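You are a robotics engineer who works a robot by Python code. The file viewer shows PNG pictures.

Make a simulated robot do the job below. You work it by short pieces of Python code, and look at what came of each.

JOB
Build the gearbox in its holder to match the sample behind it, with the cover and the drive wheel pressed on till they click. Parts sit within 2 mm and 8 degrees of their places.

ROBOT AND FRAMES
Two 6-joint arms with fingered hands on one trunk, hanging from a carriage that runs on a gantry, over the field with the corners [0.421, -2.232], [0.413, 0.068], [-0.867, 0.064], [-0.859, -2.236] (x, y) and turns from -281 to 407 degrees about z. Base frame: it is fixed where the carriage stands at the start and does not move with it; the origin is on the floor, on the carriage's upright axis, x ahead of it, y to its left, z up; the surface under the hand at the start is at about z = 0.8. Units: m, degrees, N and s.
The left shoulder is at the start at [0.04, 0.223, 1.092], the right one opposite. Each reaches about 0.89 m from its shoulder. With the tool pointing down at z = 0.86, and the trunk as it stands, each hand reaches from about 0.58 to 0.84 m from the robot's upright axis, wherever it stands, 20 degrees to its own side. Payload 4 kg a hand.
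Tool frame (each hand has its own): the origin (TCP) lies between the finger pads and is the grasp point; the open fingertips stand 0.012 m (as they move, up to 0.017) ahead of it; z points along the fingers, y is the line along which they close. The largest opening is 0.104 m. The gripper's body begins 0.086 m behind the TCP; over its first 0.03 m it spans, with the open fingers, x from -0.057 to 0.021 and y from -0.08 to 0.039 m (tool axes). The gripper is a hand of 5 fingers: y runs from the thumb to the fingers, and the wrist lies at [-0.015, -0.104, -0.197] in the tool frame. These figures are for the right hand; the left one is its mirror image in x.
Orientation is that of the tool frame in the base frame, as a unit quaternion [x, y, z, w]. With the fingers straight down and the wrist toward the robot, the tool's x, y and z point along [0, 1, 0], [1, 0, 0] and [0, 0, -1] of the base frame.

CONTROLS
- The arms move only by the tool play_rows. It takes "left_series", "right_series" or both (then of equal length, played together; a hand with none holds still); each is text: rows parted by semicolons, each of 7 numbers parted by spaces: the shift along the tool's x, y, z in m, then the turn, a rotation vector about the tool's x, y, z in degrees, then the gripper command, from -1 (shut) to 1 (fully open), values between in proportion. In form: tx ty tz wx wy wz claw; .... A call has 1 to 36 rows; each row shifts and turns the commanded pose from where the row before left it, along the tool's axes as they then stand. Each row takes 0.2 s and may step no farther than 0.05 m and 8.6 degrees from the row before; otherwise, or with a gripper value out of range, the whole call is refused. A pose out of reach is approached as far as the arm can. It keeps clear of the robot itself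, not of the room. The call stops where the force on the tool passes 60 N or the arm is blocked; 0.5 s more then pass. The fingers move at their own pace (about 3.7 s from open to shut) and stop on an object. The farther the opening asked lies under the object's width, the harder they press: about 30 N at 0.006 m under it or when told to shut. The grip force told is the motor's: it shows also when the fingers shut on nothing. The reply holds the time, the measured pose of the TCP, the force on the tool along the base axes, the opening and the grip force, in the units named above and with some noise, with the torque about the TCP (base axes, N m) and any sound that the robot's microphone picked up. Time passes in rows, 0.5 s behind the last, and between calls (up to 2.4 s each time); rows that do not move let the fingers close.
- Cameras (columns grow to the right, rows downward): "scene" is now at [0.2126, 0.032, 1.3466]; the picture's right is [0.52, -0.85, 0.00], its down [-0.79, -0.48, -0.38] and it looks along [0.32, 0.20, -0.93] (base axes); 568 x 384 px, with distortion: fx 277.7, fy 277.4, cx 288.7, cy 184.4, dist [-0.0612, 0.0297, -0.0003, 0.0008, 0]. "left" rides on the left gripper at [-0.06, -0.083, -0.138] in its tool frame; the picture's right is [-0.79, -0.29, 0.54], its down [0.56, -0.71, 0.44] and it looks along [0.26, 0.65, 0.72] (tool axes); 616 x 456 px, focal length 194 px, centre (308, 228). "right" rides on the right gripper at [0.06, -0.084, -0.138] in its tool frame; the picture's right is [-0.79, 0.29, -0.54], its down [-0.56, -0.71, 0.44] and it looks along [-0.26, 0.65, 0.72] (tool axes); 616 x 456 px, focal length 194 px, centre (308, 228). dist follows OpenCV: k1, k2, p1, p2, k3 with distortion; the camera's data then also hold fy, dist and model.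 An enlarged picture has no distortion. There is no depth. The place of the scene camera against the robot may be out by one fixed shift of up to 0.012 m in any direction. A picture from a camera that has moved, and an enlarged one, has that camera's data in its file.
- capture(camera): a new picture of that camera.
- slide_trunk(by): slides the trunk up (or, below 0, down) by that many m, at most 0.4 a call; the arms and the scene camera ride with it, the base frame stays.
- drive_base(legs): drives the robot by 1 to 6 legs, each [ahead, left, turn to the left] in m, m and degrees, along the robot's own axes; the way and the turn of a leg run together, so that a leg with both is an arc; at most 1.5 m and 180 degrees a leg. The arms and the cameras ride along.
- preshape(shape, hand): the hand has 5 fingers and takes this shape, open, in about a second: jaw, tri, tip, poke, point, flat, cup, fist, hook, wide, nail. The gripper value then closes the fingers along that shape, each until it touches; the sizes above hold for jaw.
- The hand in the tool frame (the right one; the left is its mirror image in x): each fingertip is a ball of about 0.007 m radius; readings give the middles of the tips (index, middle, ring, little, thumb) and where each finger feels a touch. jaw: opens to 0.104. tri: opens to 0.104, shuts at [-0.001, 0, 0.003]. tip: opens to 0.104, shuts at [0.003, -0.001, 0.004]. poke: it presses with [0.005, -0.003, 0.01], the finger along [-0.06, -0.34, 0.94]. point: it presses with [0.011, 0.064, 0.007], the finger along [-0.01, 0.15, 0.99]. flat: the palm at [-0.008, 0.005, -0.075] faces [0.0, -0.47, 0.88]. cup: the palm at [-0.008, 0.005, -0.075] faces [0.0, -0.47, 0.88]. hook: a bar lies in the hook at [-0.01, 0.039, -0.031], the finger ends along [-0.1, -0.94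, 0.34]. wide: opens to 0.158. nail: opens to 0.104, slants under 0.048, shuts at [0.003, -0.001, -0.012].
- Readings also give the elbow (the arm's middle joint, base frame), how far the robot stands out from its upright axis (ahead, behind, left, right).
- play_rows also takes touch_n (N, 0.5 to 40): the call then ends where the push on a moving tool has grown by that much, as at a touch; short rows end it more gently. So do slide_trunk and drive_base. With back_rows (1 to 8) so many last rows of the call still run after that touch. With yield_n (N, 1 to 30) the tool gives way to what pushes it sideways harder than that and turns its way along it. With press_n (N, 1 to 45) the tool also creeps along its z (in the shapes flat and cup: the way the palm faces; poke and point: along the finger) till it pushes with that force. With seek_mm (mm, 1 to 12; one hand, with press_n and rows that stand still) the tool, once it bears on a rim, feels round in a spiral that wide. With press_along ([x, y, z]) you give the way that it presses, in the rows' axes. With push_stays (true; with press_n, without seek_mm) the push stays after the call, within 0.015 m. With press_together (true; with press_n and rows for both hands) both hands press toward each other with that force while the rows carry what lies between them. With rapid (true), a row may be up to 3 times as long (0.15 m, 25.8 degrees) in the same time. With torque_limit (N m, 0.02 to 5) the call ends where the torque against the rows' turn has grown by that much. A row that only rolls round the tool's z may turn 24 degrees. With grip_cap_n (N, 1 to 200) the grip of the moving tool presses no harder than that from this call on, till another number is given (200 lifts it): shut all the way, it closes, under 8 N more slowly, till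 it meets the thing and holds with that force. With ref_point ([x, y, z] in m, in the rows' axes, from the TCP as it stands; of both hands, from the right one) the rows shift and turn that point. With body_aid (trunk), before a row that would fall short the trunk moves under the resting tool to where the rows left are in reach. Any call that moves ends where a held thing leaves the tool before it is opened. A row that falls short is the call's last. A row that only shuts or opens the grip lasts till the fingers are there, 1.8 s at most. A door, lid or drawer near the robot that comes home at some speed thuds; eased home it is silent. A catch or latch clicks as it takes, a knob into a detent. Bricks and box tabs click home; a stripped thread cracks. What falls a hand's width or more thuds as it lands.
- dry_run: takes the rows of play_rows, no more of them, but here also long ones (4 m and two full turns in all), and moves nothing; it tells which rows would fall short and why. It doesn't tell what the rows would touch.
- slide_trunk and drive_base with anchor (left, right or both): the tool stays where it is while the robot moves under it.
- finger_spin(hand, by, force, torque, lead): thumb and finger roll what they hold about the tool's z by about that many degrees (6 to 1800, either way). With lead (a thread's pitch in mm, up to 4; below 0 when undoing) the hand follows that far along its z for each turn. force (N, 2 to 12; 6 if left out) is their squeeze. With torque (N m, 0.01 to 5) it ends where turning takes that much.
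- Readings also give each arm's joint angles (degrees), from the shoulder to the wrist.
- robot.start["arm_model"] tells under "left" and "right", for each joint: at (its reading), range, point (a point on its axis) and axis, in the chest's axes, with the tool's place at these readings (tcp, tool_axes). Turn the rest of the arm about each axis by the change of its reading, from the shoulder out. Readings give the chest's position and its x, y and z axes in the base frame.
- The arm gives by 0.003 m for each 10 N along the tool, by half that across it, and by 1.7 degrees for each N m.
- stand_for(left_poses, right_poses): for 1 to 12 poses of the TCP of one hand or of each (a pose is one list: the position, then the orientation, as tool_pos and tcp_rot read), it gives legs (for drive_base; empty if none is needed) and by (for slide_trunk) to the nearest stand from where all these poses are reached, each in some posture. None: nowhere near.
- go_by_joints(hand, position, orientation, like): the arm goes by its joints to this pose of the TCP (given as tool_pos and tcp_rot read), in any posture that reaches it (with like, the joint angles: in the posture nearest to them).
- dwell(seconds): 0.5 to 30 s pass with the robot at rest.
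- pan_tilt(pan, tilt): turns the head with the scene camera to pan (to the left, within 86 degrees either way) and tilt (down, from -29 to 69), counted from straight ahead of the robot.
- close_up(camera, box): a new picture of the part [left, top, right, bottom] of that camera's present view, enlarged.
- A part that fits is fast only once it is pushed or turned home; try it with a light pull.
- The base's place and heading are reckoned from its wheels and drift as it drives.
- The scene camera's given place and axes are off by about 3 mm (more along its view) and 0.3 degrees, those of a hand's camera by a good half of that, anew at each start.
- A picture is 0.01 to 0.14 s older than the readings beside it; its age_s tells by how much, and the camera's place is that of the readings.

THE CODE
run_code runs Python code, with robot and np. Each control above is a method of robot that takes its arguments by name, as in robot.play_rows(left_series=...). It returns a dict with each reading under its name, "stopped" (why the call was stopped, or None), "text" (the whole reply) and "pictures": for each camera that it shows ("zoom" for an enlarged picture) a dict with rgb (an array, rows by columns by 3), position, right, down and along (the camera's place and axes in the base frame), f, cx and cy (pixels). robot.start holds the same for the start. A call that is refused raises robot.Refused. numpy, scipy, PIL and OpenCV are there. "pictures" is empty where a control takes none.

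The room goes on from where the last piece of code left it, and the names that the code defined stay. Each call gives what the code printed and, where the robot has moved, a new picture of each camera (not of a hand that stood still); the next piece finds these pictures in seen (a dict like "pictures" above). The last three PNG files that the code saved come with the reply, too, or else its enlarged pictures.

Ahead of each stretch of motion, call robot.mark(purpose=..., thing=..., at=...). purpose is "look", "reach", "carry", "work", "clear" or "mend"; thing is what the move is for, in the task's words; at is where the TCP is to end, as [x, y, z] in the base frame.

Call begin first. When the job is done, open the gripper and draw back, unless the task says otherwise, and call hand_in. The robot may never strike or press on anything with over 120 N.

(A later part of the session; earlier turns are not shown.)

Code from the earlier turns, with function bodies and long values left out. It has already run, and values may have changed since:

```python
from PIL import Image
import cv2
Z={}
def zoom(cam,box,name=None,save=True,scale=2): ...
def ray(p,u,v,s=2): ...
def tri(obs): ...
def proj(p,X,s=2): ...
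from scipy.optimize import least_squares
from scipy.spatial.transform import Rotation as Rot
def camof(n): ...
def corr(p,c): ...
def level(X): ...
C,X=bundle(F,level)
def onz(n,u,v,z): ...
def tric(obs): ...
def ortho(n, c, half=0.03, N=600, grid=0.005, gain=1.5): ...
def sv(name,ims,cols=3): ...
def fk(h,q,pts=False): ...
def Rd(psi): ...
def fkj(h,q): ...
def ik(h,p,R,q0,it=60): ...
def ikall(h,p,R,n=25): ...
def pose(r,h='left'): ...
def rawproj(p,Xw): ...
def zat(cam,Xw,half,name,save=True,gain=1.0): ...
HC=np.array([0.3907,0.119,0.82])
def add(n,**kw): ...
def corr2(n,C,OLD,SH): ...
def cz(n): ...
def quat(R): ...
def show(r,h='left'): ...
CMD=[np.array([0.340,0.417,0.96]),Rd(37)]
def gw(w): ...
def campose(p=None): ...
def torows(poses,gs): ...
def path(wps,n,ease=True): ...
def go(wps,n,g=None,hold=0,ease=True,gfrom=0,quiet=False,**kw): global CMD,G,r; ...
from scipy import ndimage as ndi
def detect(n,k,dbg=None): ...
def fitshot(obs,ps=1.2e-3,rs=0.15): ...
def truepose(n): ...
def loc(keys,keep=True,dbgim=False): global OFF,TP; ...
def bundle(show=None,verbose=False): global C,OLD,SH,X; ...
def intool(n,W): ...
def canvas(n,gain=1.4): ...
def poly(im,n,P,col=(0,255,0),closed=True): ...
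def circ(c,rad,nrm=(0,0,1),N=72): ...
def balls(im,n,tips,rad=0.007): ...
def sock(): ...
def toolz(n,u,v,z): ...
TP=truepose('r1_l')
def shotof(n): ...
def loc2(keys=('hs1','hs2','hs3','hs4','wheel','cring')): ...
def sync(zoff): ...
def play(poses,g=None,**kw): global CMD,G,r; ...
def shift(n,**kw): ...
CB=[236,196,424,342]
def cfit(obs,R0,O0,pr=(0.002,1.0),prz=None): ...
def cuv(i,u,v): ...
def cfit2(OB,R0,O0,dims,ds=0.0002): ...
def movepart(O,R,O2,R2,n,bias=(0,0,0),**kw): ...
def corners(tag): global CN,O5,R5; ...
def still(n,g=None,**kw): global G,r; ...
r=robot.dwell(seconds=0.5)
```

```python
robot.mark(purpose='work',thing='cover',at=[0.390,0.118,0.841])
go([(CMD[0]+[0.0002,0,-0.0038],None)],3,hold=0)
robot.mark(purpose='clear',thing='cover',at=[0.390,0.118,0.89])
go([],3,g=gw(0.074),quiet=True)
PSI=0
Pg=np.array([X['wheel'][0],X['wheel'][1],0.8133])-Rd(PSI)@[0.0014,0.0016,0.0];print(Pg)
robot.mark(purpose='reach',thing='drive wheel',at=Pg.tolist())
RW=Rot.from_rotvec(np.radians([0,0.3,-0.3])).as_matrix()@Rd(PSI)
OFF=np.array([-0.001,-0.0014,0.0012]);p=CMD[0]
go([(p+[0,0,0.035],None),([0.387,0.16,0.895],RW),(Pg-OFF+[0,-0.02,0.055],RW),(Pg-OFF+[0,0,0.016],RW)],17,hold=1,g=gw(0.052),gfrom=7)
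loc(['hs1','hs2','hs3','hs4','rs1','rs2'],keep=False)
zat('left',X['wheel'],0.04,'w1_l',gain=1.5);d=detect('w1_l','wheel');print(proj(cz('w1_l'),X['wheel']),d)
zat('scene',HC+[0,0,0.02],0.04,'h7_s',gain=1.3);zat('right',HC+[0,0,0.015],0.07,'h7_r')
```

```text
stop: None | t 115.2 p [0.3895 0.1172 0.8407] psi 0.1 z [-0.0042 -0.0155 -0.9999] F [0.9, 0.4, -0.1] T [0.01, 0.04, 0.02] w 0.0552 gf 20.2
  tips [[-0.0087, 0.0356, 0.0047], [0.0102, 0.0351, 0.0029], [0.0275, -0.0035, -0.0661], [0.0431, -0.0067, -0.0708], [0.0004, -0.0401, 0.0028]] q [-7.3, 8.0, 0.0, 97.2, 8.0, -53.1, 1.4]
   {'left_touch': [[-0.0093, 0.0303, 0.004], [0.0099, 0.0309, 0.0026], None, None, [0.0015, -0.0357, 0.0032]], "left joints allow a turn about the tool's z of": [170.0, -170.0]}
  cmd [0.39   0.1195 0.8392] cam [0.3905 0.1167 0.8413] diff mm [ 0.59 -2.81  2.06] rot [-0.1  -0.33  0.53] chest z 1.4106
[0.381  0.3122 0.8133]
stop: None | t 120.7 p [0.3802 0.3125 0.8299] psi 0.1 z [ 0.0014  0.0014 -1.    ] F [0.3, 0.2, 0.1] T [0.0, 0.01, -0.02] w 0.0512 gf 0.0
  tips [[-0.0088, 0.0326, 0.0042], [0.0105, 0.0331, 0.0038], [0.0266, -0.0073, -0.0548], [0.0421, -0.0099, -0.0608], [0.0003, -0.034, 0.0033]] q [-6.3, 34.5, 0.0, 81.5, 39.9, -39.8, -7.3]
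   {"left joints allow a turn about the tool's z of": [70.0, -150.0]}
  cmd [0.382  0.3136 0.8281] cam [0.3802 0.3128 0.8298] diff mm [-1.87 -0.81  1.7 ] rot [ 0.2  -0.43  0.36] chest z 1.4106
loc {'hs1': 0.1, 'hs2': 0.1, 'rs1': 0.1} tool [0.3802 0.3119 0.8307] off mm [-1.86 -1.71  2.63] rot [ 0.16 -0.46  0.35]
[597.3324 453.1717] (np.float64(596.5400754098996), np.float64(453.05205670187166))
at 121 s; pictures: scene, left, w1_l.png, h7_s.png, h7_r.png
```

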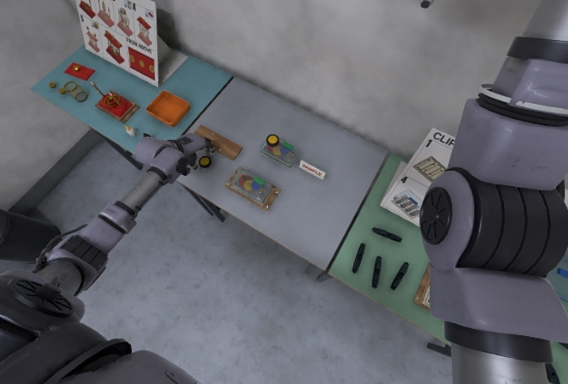

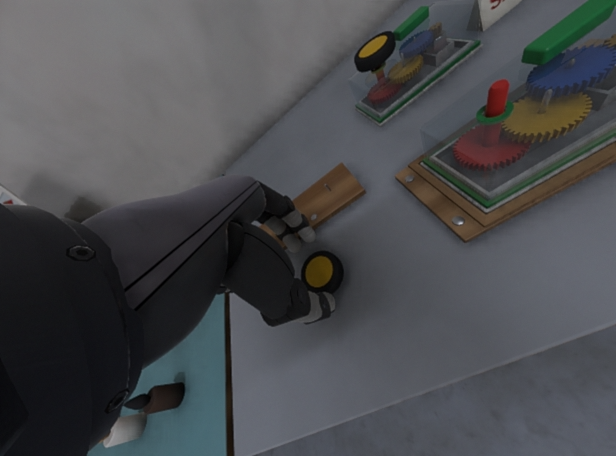

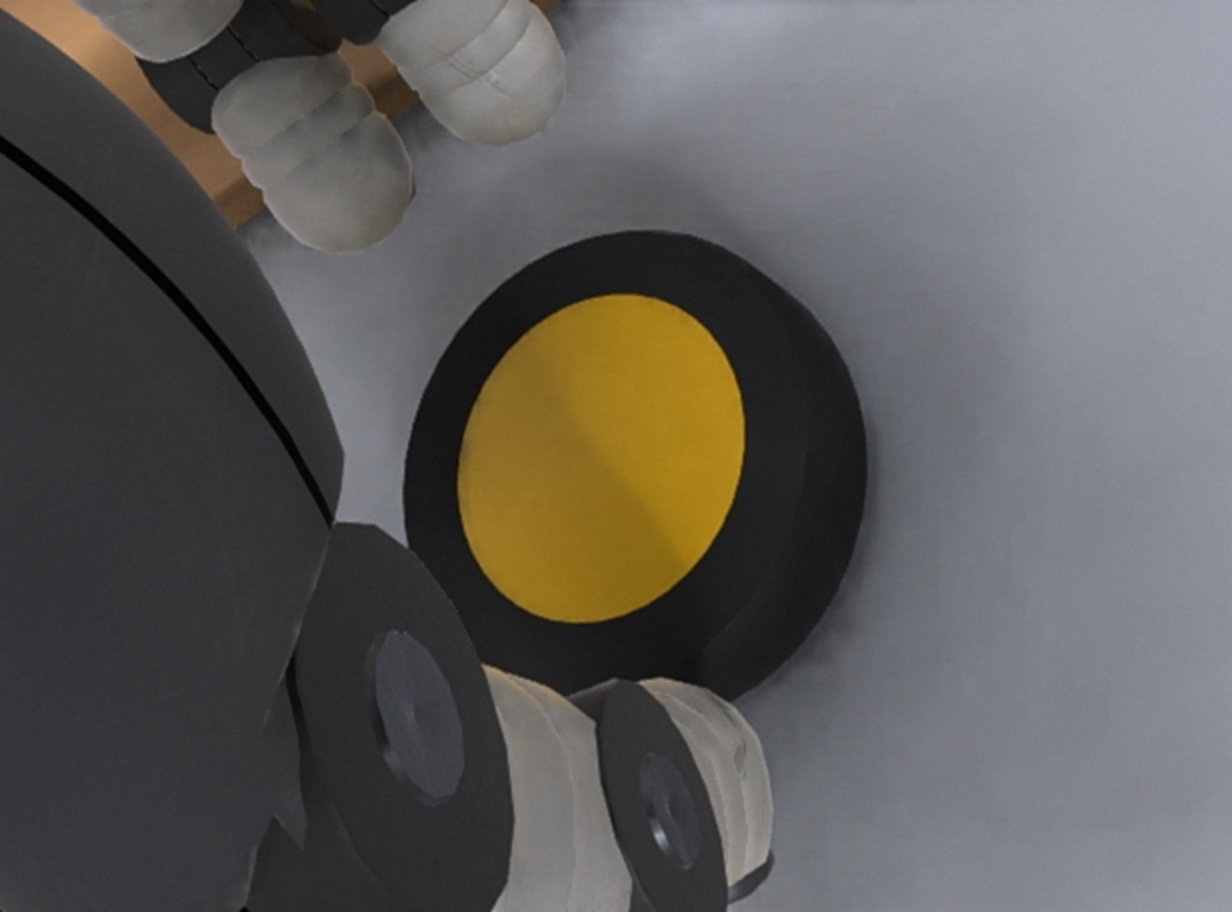

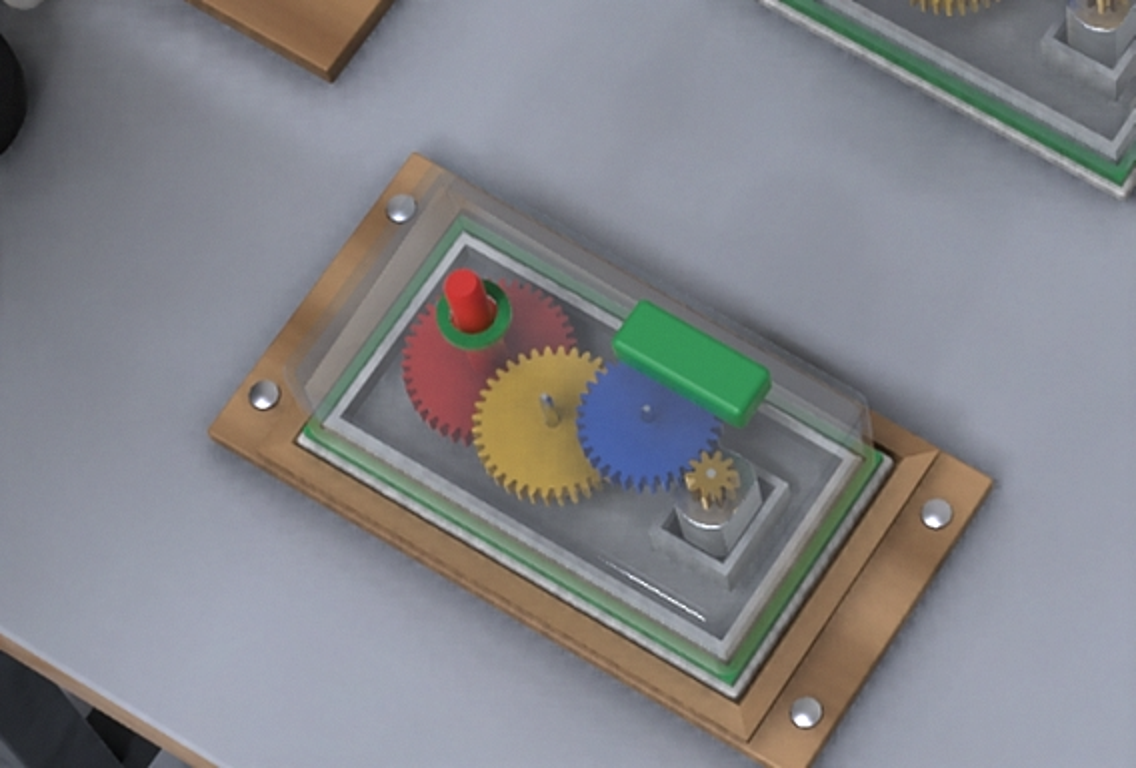

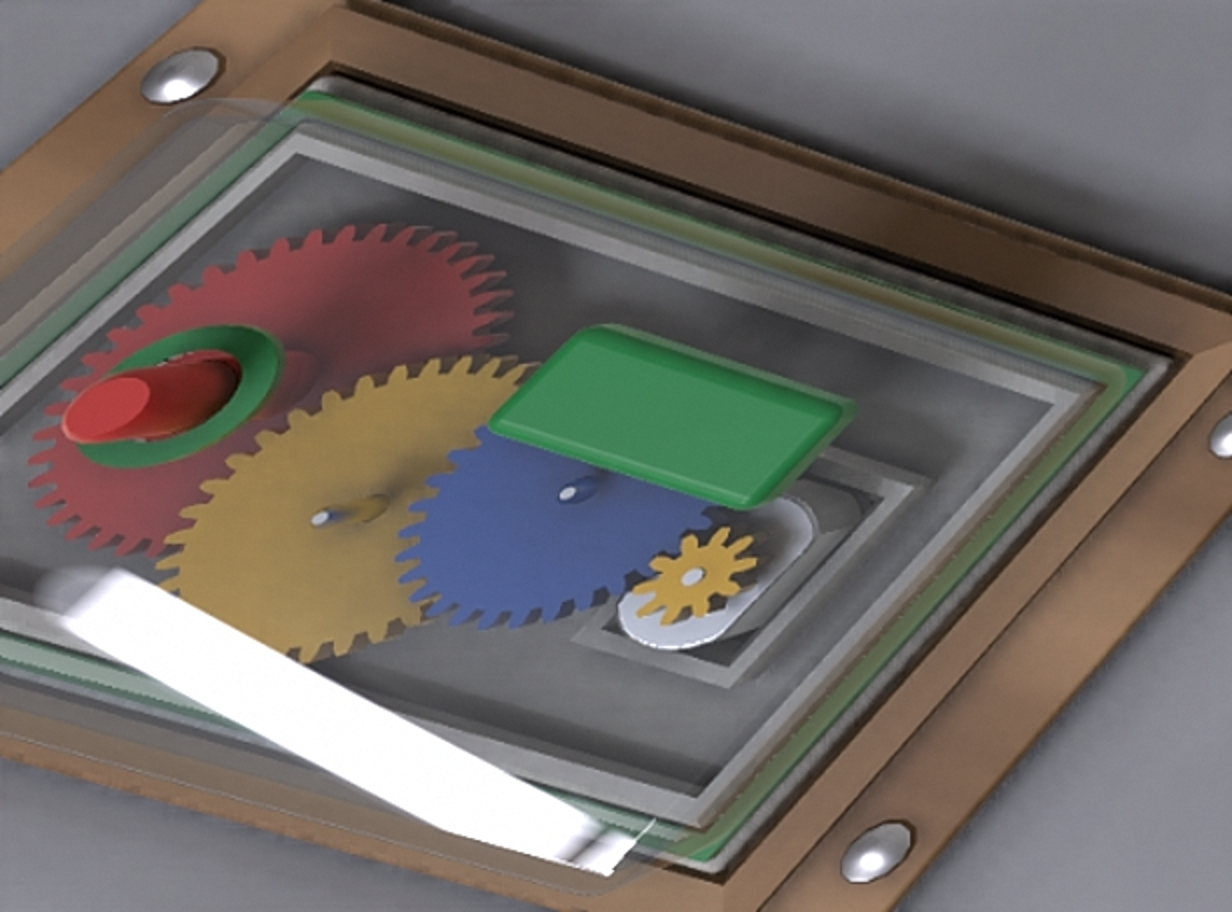

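```python
zat('left',[0.392,0.148,0.85],0.06,'s1_l',gain=1.6)
zat('left',X['S_wheel']-[0,0.005,0.02],0.05,'s2_l',gain=1.7);print(proj(cz('s2_l'),X['S_wheel']))
go([(Pg-OFF,None)],4,quiet=True,touch_n=3)
go([],4,g=-1,grip_cap_n=15)
loc(['hs1','hs2','hs3','hs4','rs1','rs2'],keep=False)
zat('left',X['wheel'],0.036,'w2_l',gain=1.5);print(proj(cz('w2_l'),X['wheel']),intool('w2_l',X['wheel']))
```

```text
[495.0512 319.7265]
stop: None | t 123.9 p [0.3824 0.3118 0.8126] psi 0.1 z [ 0.0028  0.     -1.    ] F [0.2, -0.2, -0.1] T [0.02, 0.01, -0.02] w 0.0364 gf 14.5
  tips [[-0.0079, 0.0242, 0.0036], [0.0106, 0.0258, 0.0031], [0.0274, -0.0064, -0.0633], [0.0421, -0.0088, -0.0676], [0.0006, -0.0256, 0.0035]] q [-4.2, 32.6, 0.0, 77.1, 40.6, -38.3, -11.0]
   {'left_mean force': [-0.09, -0.12, 0.26], 'left_touch': [[-0.0055, 0.0203, 0.0035], [0.0089, 0.0206, 0.0025], None, None, [0.0008, -0.0216, 0.0034]], 'right_mean force': [0.08, 0.1, -0.22], "left joints allow a turn about the tool's z of": [60.0, -140.0]}
  cmd [0.3829 0.3139 0.8107] cam [0.3822 0.3112 0.8119] diff mm [-0.64 -2.7   1.18] rot [ 0.05 -0.43  0.47] chest z 1.4106
loc {'hs1': 0.4, 'hs2': 0.5} tool [0.3822 0.3117 0.8124] off mm [-0.7  -2.16  1.7 ] rot [ 0.07 -0.48  0.41]
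[609.8312 440.6463] [0.0019 0.0004 0.    ]
at 124 s; pictures: scene, left, s1_l.png, s2_l.png, w2_l.png
```

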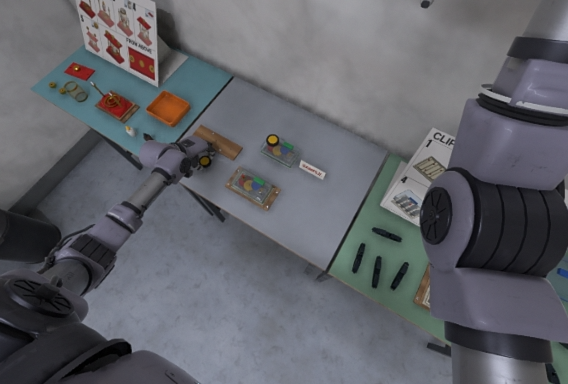

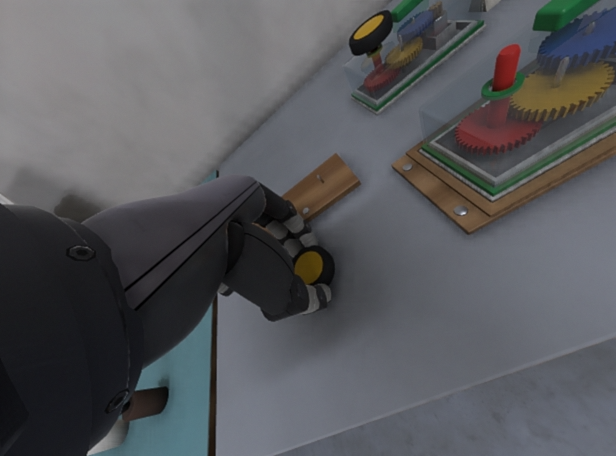

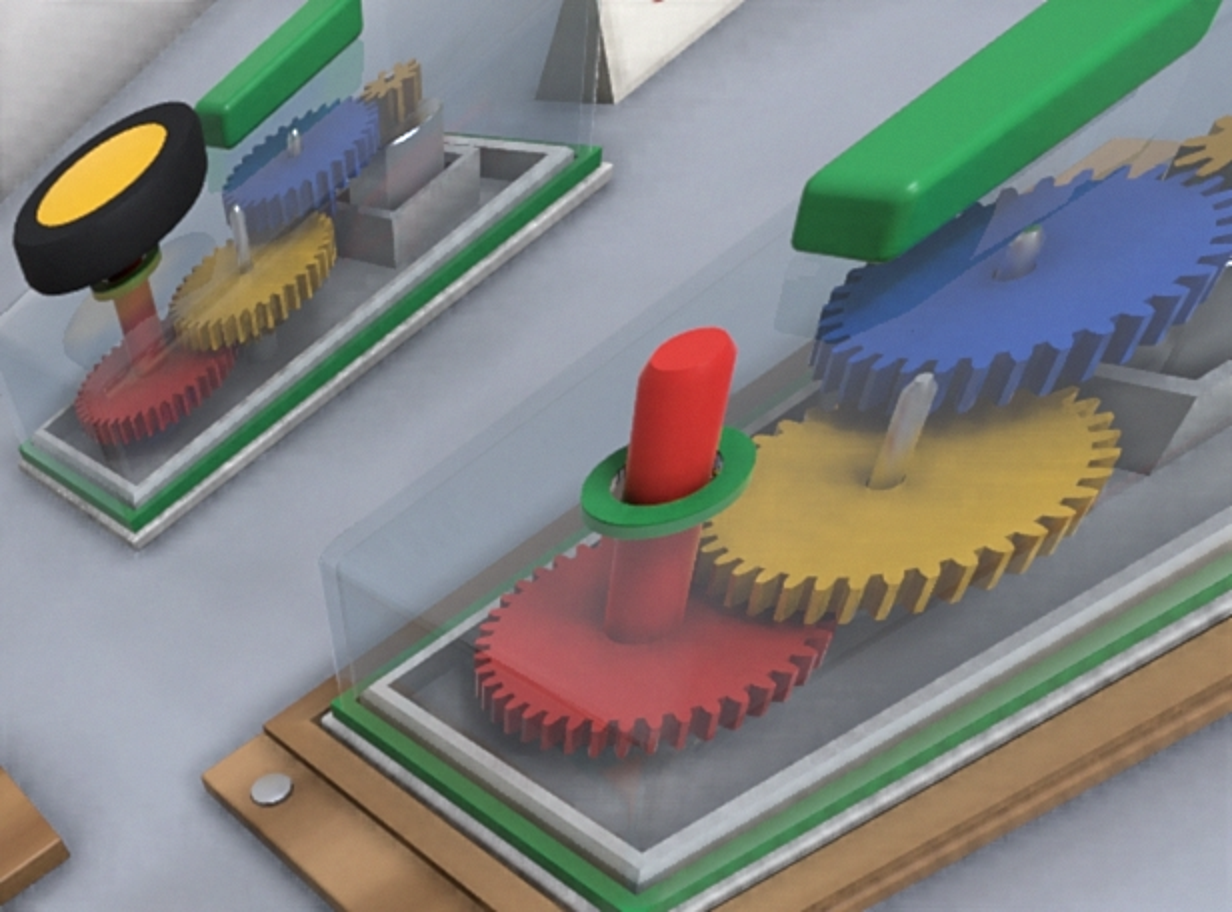

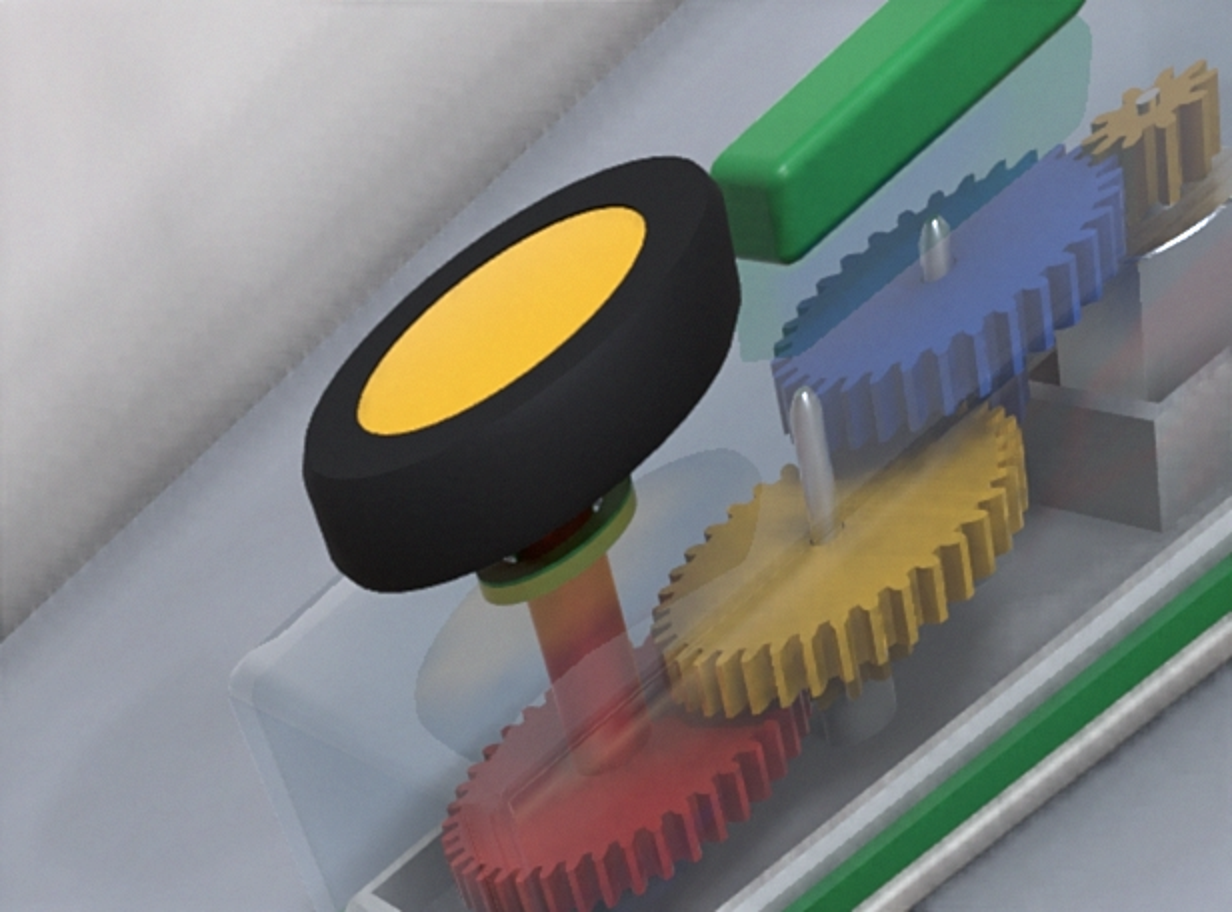

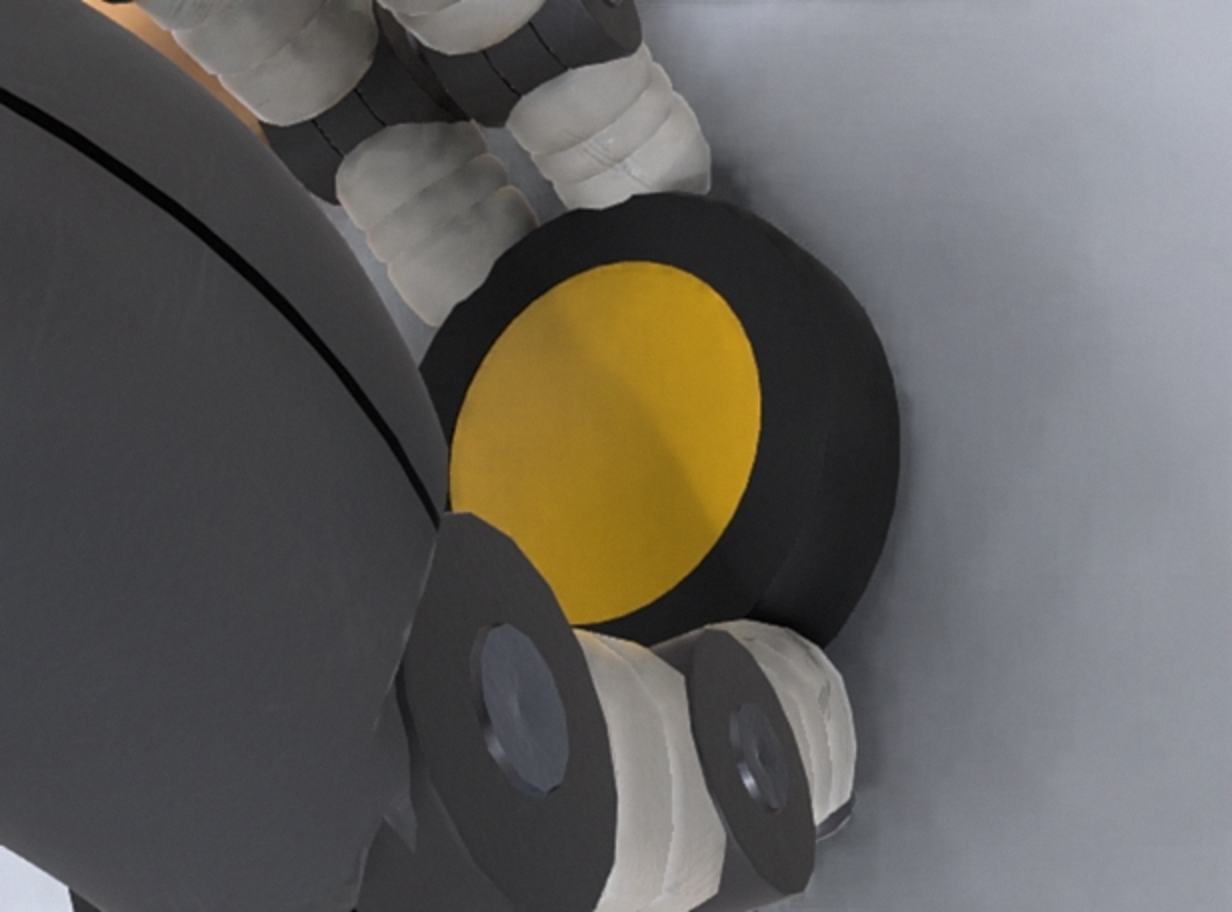

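```python
print(fitshot([('h7_r',X['hs1'],np.array((181,75.5))),('h7_r',X['hs4'],np.array((877,852)))],0.0005,0.08))
print(fitshot([('h7_s',X[k],np.array(uv)) for k,uv in (('hs1',(401,208)),('hs2',(264,395)),('hs3',(937,514)),('hs4',(806,713)))],0.0005,0.08))
ST,e=tric([('s1_l',693,349),('h7_r',108,406),('h7_s',463,281)]);print(ST,e,X['pin1'])
def hubpts(n,c,tool=False):
    N=400;half=0.02;im=cv2.GaussianBlur(ortho(n,c,half,N,0,1.0).astype(np.float32),(0,0),1);v=im[...,0]-im[...,2];pts=[]
    rr=np.linspace(0.012,0.018,61)
    for a in np.radians(np.arange(0,360,4)):
        x=N/2-.5-rr*np.sin(a)*N/2/half;y=N/2-.5-rr*np.cos(a)*N/2/half;s=ndi.map_coordinates(v,[y,x],order=1)
        if s[:5].mean()<25 or s[-3:].mean()>0.3*s[:5].mean(): continue
        th=0.5*s[:8].mean();i=np.argmax(s<th);r_=rr[i-1]+(s[i-1]-th)/(s[i-1]-s[i])*(rr[1]-rr[0])
        pts.append(proj(cz(n),np.array(c)+r_*np.array([np.cos(a),np.sin(a),0])))
    return np.array(pts)
def hubfit(views,c0,rad,zs=0.0005,ts=2.0,rs=1e-5):
    rays=[ray(cz(n),*uv) for n,P in views for uv in P];O=np.array([a for a,b in rays]);D=np.array([b for a,b in rays])
    def un(x): nr=np.array([x[3],x[4],1.]);return c0+x[:3],nr/np.linalg.norm(nr),rad+x[5]
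    def res(x):
        c,nr,ra=un(x);P=O+D*(((c-O)@nr)/(D@nr))[:,None]
        return np.r_[(np.linalg.norm(P-c,axis=1)-ra)/0.00008,x[2]/zs,x[3:5]/np.radians(ts),x[5]/rs]
    s=least_squares(res,np.zeros(6),x_scale=1e-3,loss='soft_l1');s=least_squares(res,s.x,x_scale=1e-3,loss='cauchy',f_scale=1.5);return un(s.x)
c,nr,HR=hubfit([('w1_l',hubpts('w1_l',X['wheel']))],X['wheel'],0.015,1e-5,2,0.001);print(c,np.degrees(nr[:2]),HR)
c,nr,_=hubfit([('w2_l',hubpts('w2_l',X['wheel']))],X['wheel'],HR);print(c,np.degrees(nr[:2]))
WT=intool('w2_l',c);print(WT)
OFF=np.array([-0.0007,-0.0017,0.0004])
Pt=ST+[0,0,0.012+0.003]-TP[1]@WT
robot.mark(purpose='carry',thing='drive wheel',at=[Pt[0],Pt[1],0.8725])
p=CMD[0]
go([(p+[0,0,0.02],None),([0.385,0.27,0.878],None),(Pt-OFF+[0,0.018,0.016],None),(Pt-OFF+[0,0,0.009],None),(Pt-OFF,None)],17,hold=3)
loc(['hs1','hs2','hs3','hs4','rs1'],keep=False)
zat('left',TP[0]+[0,0,-0.005],0.04,'w3_l',gain=1.5);zat('scene',HC+[0,0,0.03],0.04,'w3_s',gain=1.3);zat('right',HC+[0,0,0.015],0.07,'w3_r')
c,nr,_=hubfit([('w3_l',hubpts('w3_l',TP[0]+TP[1]@WT))],TP[0]+TP[1]@WT,HR);print(c,np.degrees(nr[:2]),intool('w3_l',c),(ST-c+0.012*nr)*1000)
```

```text
[0.4 0.5]
[1.  0.4 0.2 0.8]
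[0.3914 0.1482 0.8685] [0.59, 0.07, 0.58] [0.3918 0.1479 0.8475]
[0.3827 0.3137 0.8123] [0.501  0.3302] 0.014971258598589221
[0.3837 0.3145 0.812 ] [ 0.6935 -0.0328]
[0.0028 0.0015 0.0003]
stop: None | t 128.0 p [0.3893 0.1461 0.8837] psi 0.1 z [ 0.0028  0.     -1.    ] F [0.7, 0.3, 0.3] T [-0.01, -0.01, -0.03] w 0.0362 gf 14.8
  tips [[-0.0079, 0.0242, 0.0036], [0.0099, 0.0251, 0.0035], [0.0265, -0.0044, -0.0657], [0.0437, -0.0074, -0.0703], [-0.0012, -0.0262, 0.0036]] q [-8.5, 14.0, 0.0, 104.6, 11.3, -58.6, 4.2]
   {'left_mean force': [0.21, -0.06, -0.1], 'left_touch': [[-0.0061, 0.0201, 0.0045], [0.0091, 0.0212, 0.003], None, None, [0.0003, -0.0211, 0.0035]], 'right_mean force': [0.15, -0.32, 0.22], "left joints allow a turn about the tool's z of": [120.0, -140.0]}
  cmd [0.3906 0.1471 0.8834] cam [0.3905 0.1467 0.8841] diff mm [-0.1  -0.43  0.72] rot [ 0.03 -0.51  0.43] chest z 1.4106
loc {'hs2': 0.1, 'hs3': 0.2, 'hs4': 0.3} tool [0.3898 0.1457 0.8843] off mm [-0.73 -1.42  0.91] rot [-0.01 -0.47  0.43]
[0.3911 0.148  0.8839] [ 0.4631 -0.0446] [0.0023 0.0012 0.0004] [ 0.3983  0.1491 -3.4474]
at 128 s; pictures: scene, left, w3_l.png, w3_s.png, w3_r.png
```

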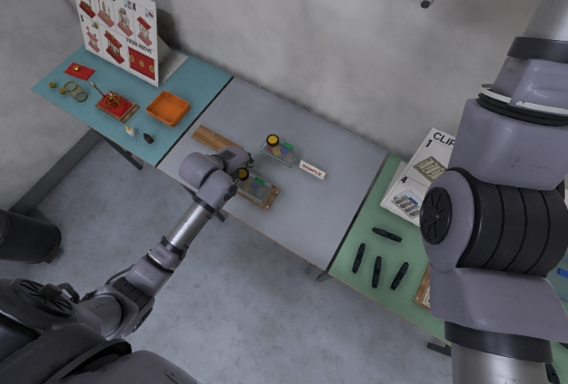

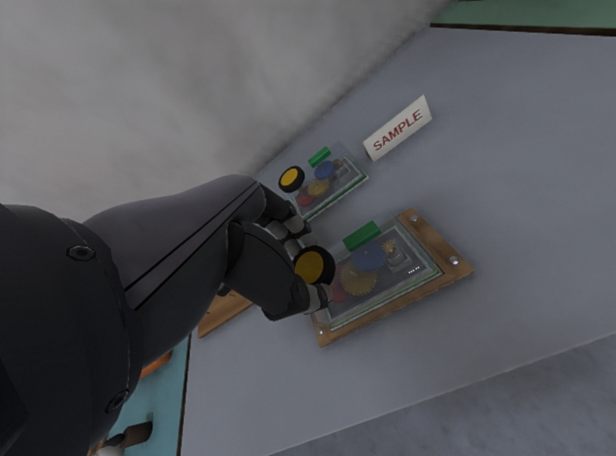

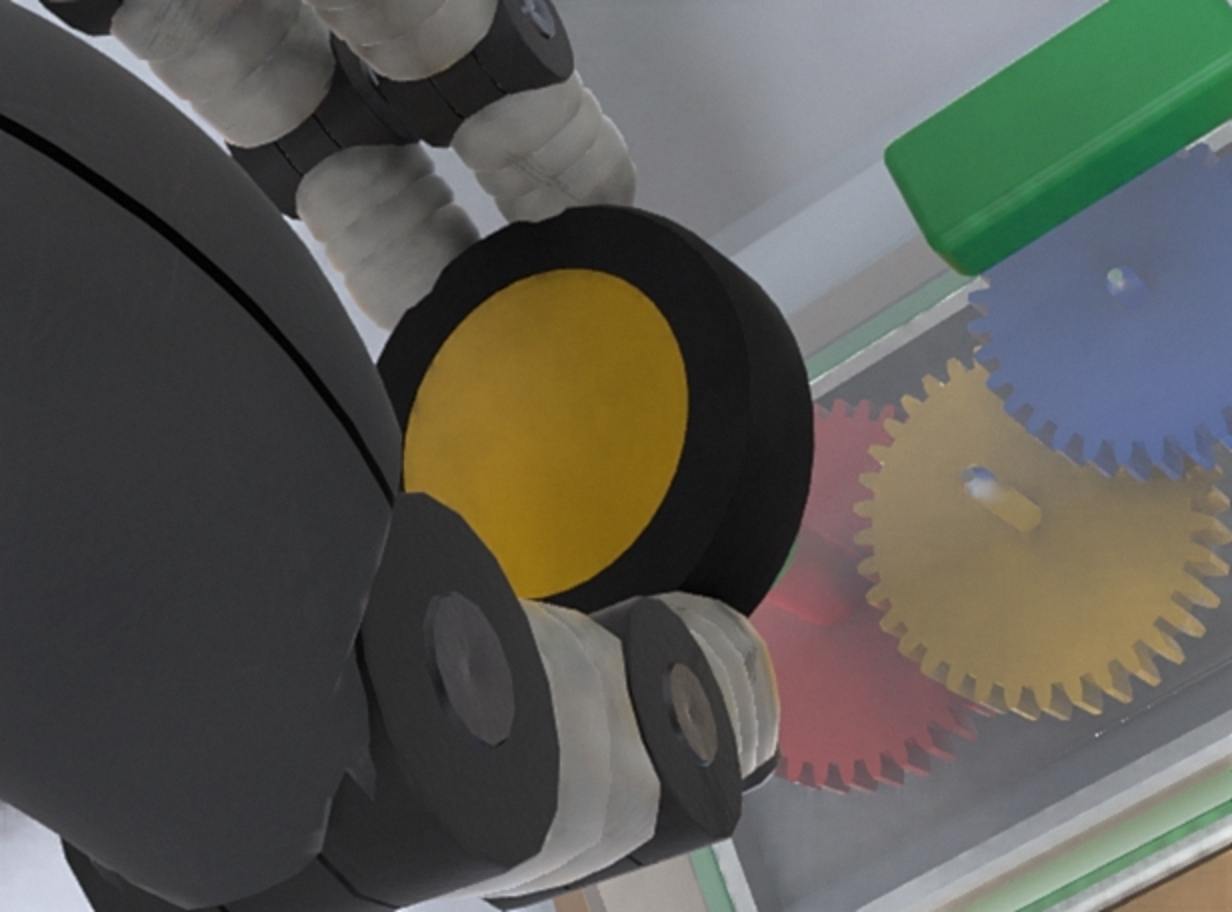

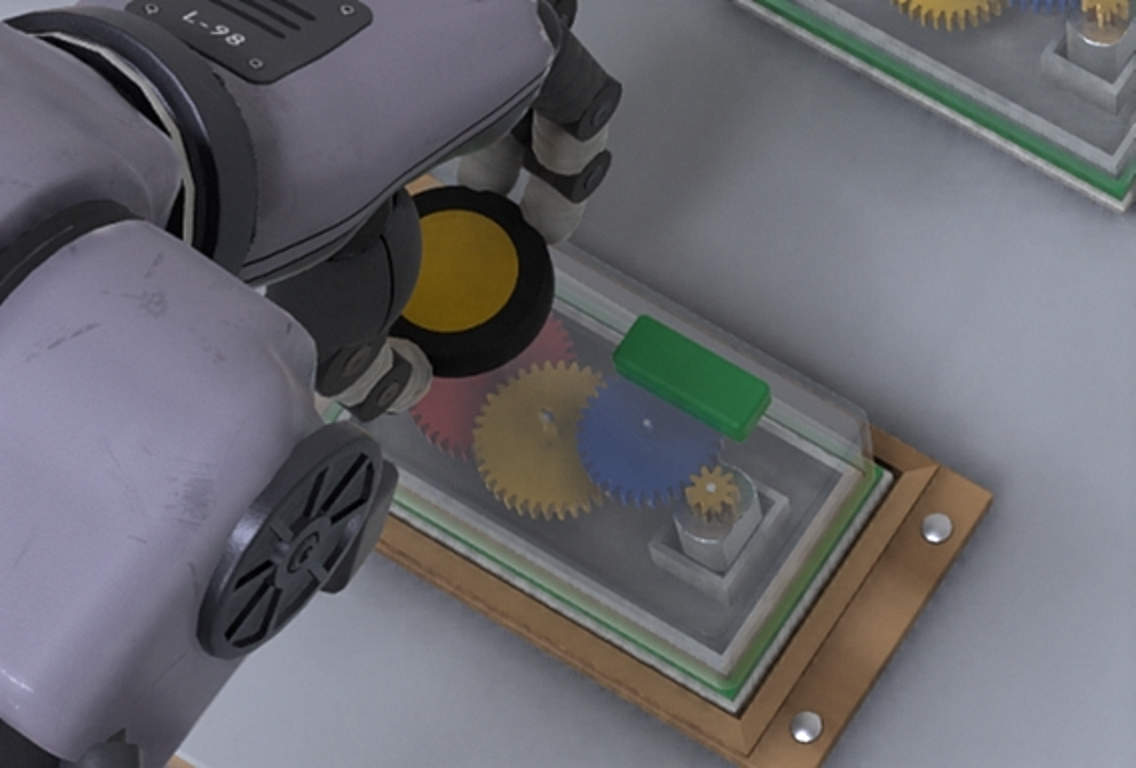

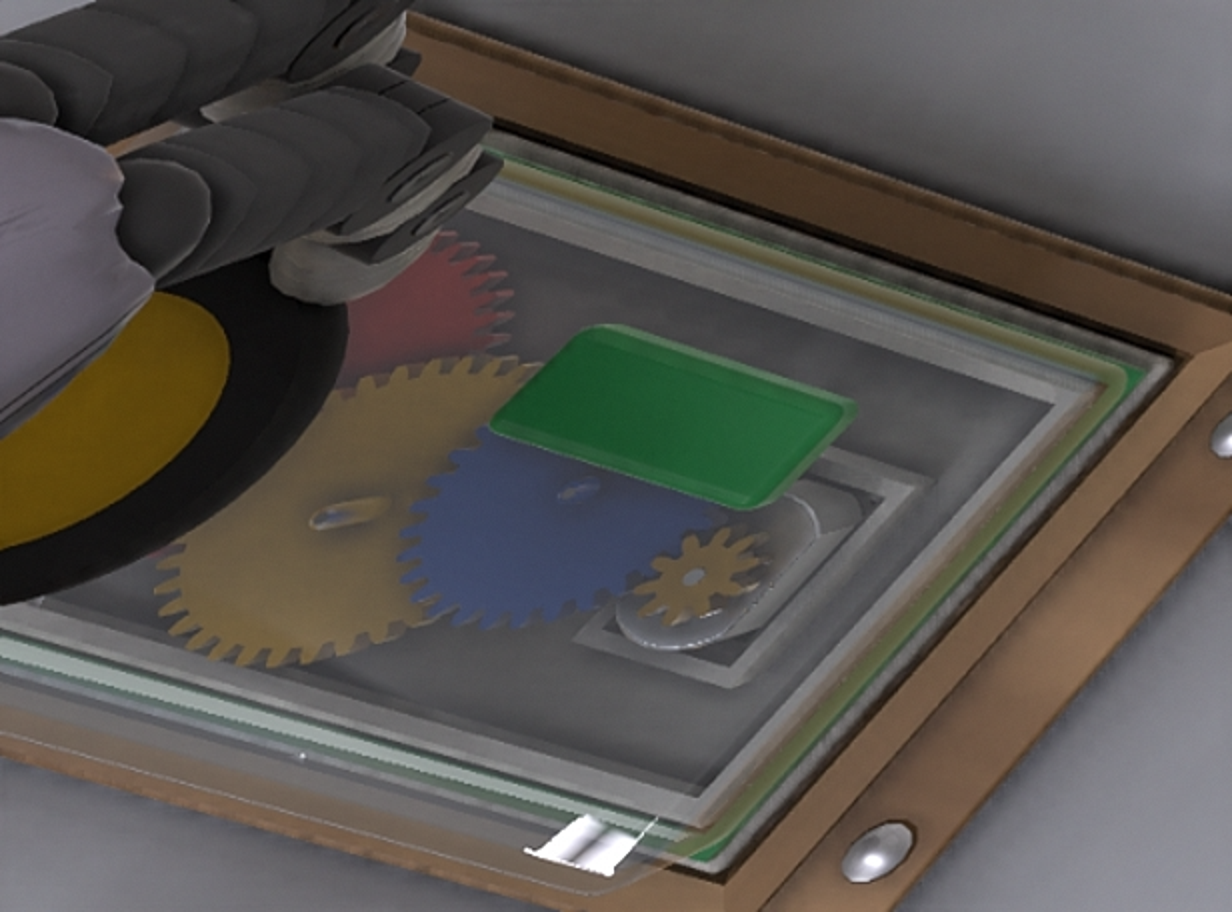

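```python
WT=intool('w3_l',c);zo=OFF[2];p=CMD[0]+[0.0002,0.0,0]
play([(p+[-0.03*d,0,-d],CMD[1]) for d in (0.001,0.0025,0.004,0.0055,0.007,0.0085,0.01,0.0113,0.0123,0.0123)],touch_n=5)
loc(['hs1','hs2','hs3','hs4','rs1'],keep=False);sync(zo+0.0004)
zat('left',TP[0]+[0,0,-0.005],0.04,'w4_l',gain=1.5)
c,nr,_=hubfit([('w4_l',hubpts('w4_l',TP[0]+TP[1]@WT))],TP[0]+TP[1]@WT,HR);print(c,np.degrees(nr[:2]),intool('w4_l',c),(ST-c+0.012*nr)*1000)
print('sample: wheel top over pin tips',X['S_wheel'][2]-X['S_pin3'][2],'here',c[2]-X['pin3'][2])
```

```text
stop: None | t 130.2 p [0.3894 0.1459 0.8721] psi 0.1 z [ 0.0028  0.     -1.    ] F [-0.2, 0.4, -0.3] T [0.01, 0.01, 0.01] w 0.0359 gf 15.1
  tips [[-0.0079, 0.0242, 0.0036], [0.0099, 0.0251, 0.0035], [0.0265, -0.0044, -0.0657], [0.0437, -0.0074, -0.0703], [-0.0003, -0.0263, 0.0032]] q [-8.3, 13.4, 0.0, 102.4, 11.1, -56.6, 3.5]
   {'left_touch': [[-0.006, 0.0194, 0.0043], [0.0088, 0.0211, 0.0035], None, None, [0.0, -0.0215, 0.0033]], "left joints allow a turn about the tool's z of": [120.0, -150.0]}
loc {'hs2': 0.1, 'hs3': 0.2, 'hs4': 0.1} tool [0.3901 0.1459 0.8724] off mm [-0.31 -1.21  1.29] rot [ 0.05 -0.44  0.43]
[0.3913 0.1485 0.872 ] [0.4432 0.0117] [0.0026 0.0012 0.0004] [ 0.1415 -0.353   8.4634]
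sample: wheel top over pin tips 0.024586346857592867 here 0.024471720269092723
at 130 s; pictures: scene, left, w4_l.png
```

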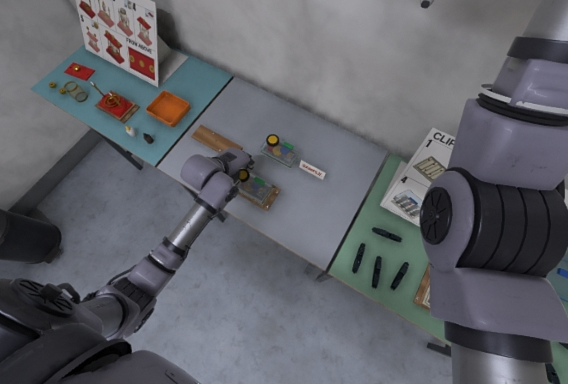

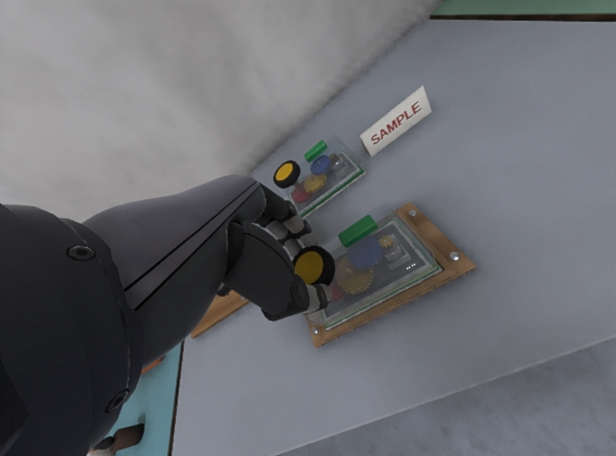

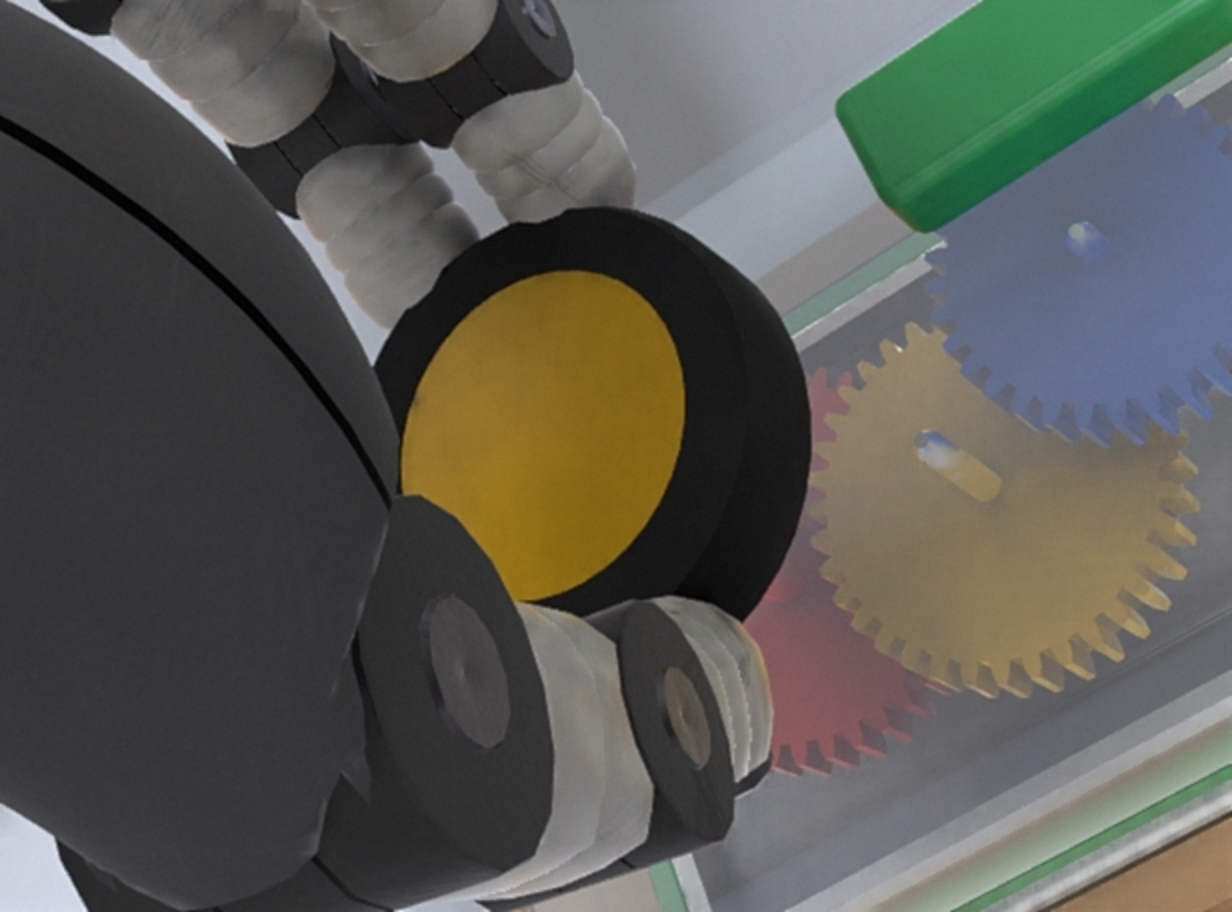

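```python
robot.mark(purpose='work',thing='drive wheel',at=[0.390,0.146,0.871])
still(8,press_n=20,grip_cap_n=28)
loc(['hs1','hs2','hs3','hs4','rs1'],keep=False)
zat('left',TP[0]+[0,0,-0.005],0.04,'w5_l',gain=1.5)
c,nr,_=hubfit([('w5_l',hubpts('w5_l',TP[0]+TP[1]@WT))],TP[0]+TP[1]@WT,HR);print(c,np.degrees(nr[:2]),intool('w5_l',c),(ST-c+0.012*nr)*1000)
```

```text
stop: None | t 132.0 p [0.3912 0.1463 0.8684] psi 0.2 z [ 0.0113  0.0028 -0.9999] F [-3.2, -1.7, 18.4] T [0.02, 0.09, 0.0] w 0.0327 gf 27.9
  tips [[-0.0077, 0.0236, 0.0034], [0.0098, 0.0245, 0.004], [0.0265, -0.0044, -0.0657], [0.0437, -0.0074, -0.0703], [-0.0003, -0.0263, 0.0032]] q [-8.0, 13.1, 0.0, 101.3, 10.9, -55.5, 3.2]
   {'left_mean force': [-3.03, -1.35, 15.81], 'left_touch': [[-0.0054, 0.0192, 0.0036], [0.0089, 0.0192, 0.0035], None, None, [-0.0004, -0.0209, 0.0039]], 'right_mean force': [-0.09, 0.05, -0.03], "left joints allow a turn about the tool's z of": [140.0, -160.0], 'heard': 'snap'}
['left_mean force: [-3.03, -1.35, 15.81]', 'right_mean force: [-0.09, 0.05, -0.03]', "left joints allow a turn about the tool's z of: [140.0, -160.0]", 'heard: snap']
loc {'hs2': 0.1, 'hs3': 0.0, 'hs4': 0.1} tool [0.3928 0.1461 0.8685] off mm [ 2.37 -0.97 -2.65] rot [ 0.22 -0.82  0.44]
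[0.3942 0.1495 0.8695] [1.4141 0.9287] [ 0.0034  0.0015 -0.001 ] [-2.5476 -1.1645 10.9525]
at 132 s; pictures: scene, left, w5_l.png
```

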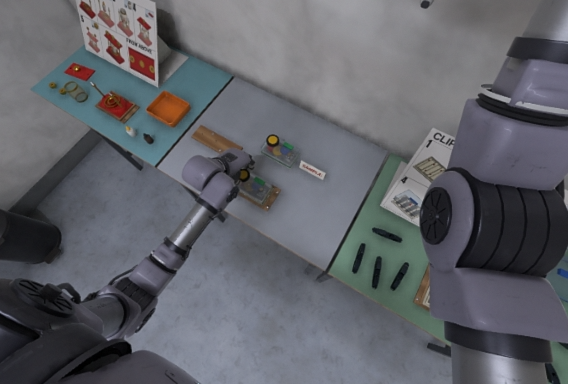

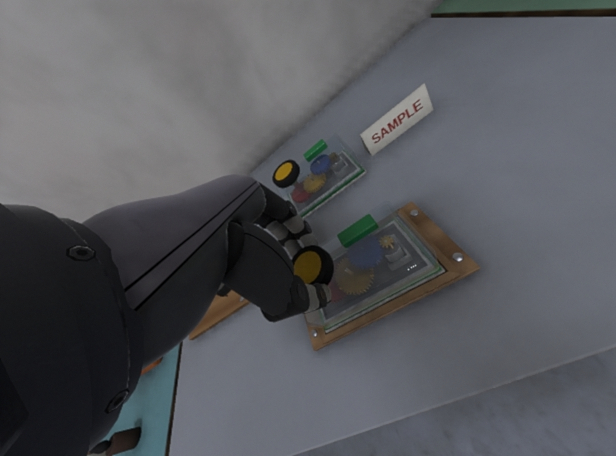

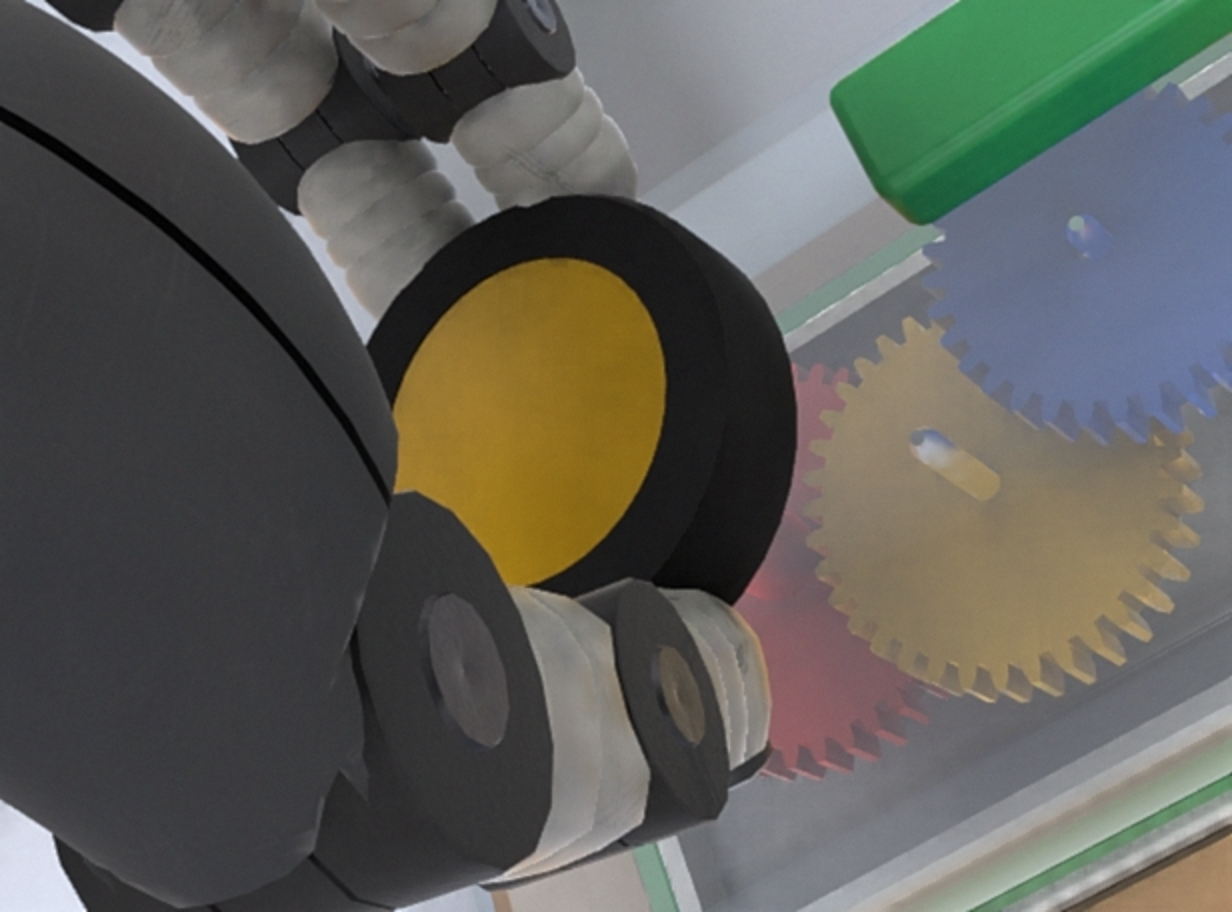

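```python
robot.mark(purpose='work',thing='drive wheel',at=[0.390,0.146,0.873])
go([(CMD[0]+[-0.0003,-0.0003,0.0085],None)],4,hold=2,grip_cap_n=15)
def wl(tag):
    global c
    loc(['hs1','hs2','hs3','hs4','rs1'],keep=False)
    n=tag+'_l';zoom('left',[280,235,388,315],n,False);Z[n]['cam']='left';Image.fromarray(canvas(n,1.6)).save(n+'.png')
    c,nr,_=hubfit([(n,hubpts(n,TP[0]+TP[1]@WT))],TP[0]+TP[1]@WT,HR,0.001);print(c,np.degrees(nr[:2]),intool(n,c))
wl('w6')
```

```text
stop: None | t 133.3 p [0.3911 0.1443 0.8701] psi 0.2 z [ 0.0099  0.0014 -0.9999] F [1.3, 0.5, 2.7] T [-0.02, -0.08, -0.03] w 0.0337 gf 15.0
  tips [[-0.0078, 0.0227, 0.0039], [0.0093, 0.0246, 0.0038], [0.0265, -0.0044, -0.0657], [0.0437, -0.0074, -0.0703], [-0.0003, -0.0263, 0.0032]] q [-8.3, 13.2, 0.0, 101.9, 11.0, -55.9, 3.4]
   {'left_mean force': [1.67, -0.18, 2.46], 'left_touch': [[-0.006, 0.0203, 0.0039], [0.0087, 0.021, 0.0035], None, None, [0.001, -0.0209, 0.0027]], 'right_mean force': [0.34, 0.02, 0.15], "left joints allow a turn about the tool's z of": [130.0, -150.0]}
  cmd [0.3901 0.1468 0.8796] cam [0.3916 0.147  0.8706] diff mm [ 1.51  0.2  -8.99] rot [ 0.16 -0.75  0.37] chest z 1.4105
loc {'hs2': 0.1, 'hs3': 0.1, 'hs4': 0.2} tool [0.3912 0.1456 0.8702] off mm [ 1.06 -1.18 -9.42] rot [ 0.08 -0.72  0.4 ]
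[0.3927 0.1489 0.8701] [1.207  0.4378] [0.0033 0.0016 0.0001]
at 133 s; pictures: scene, w6_l.png
```

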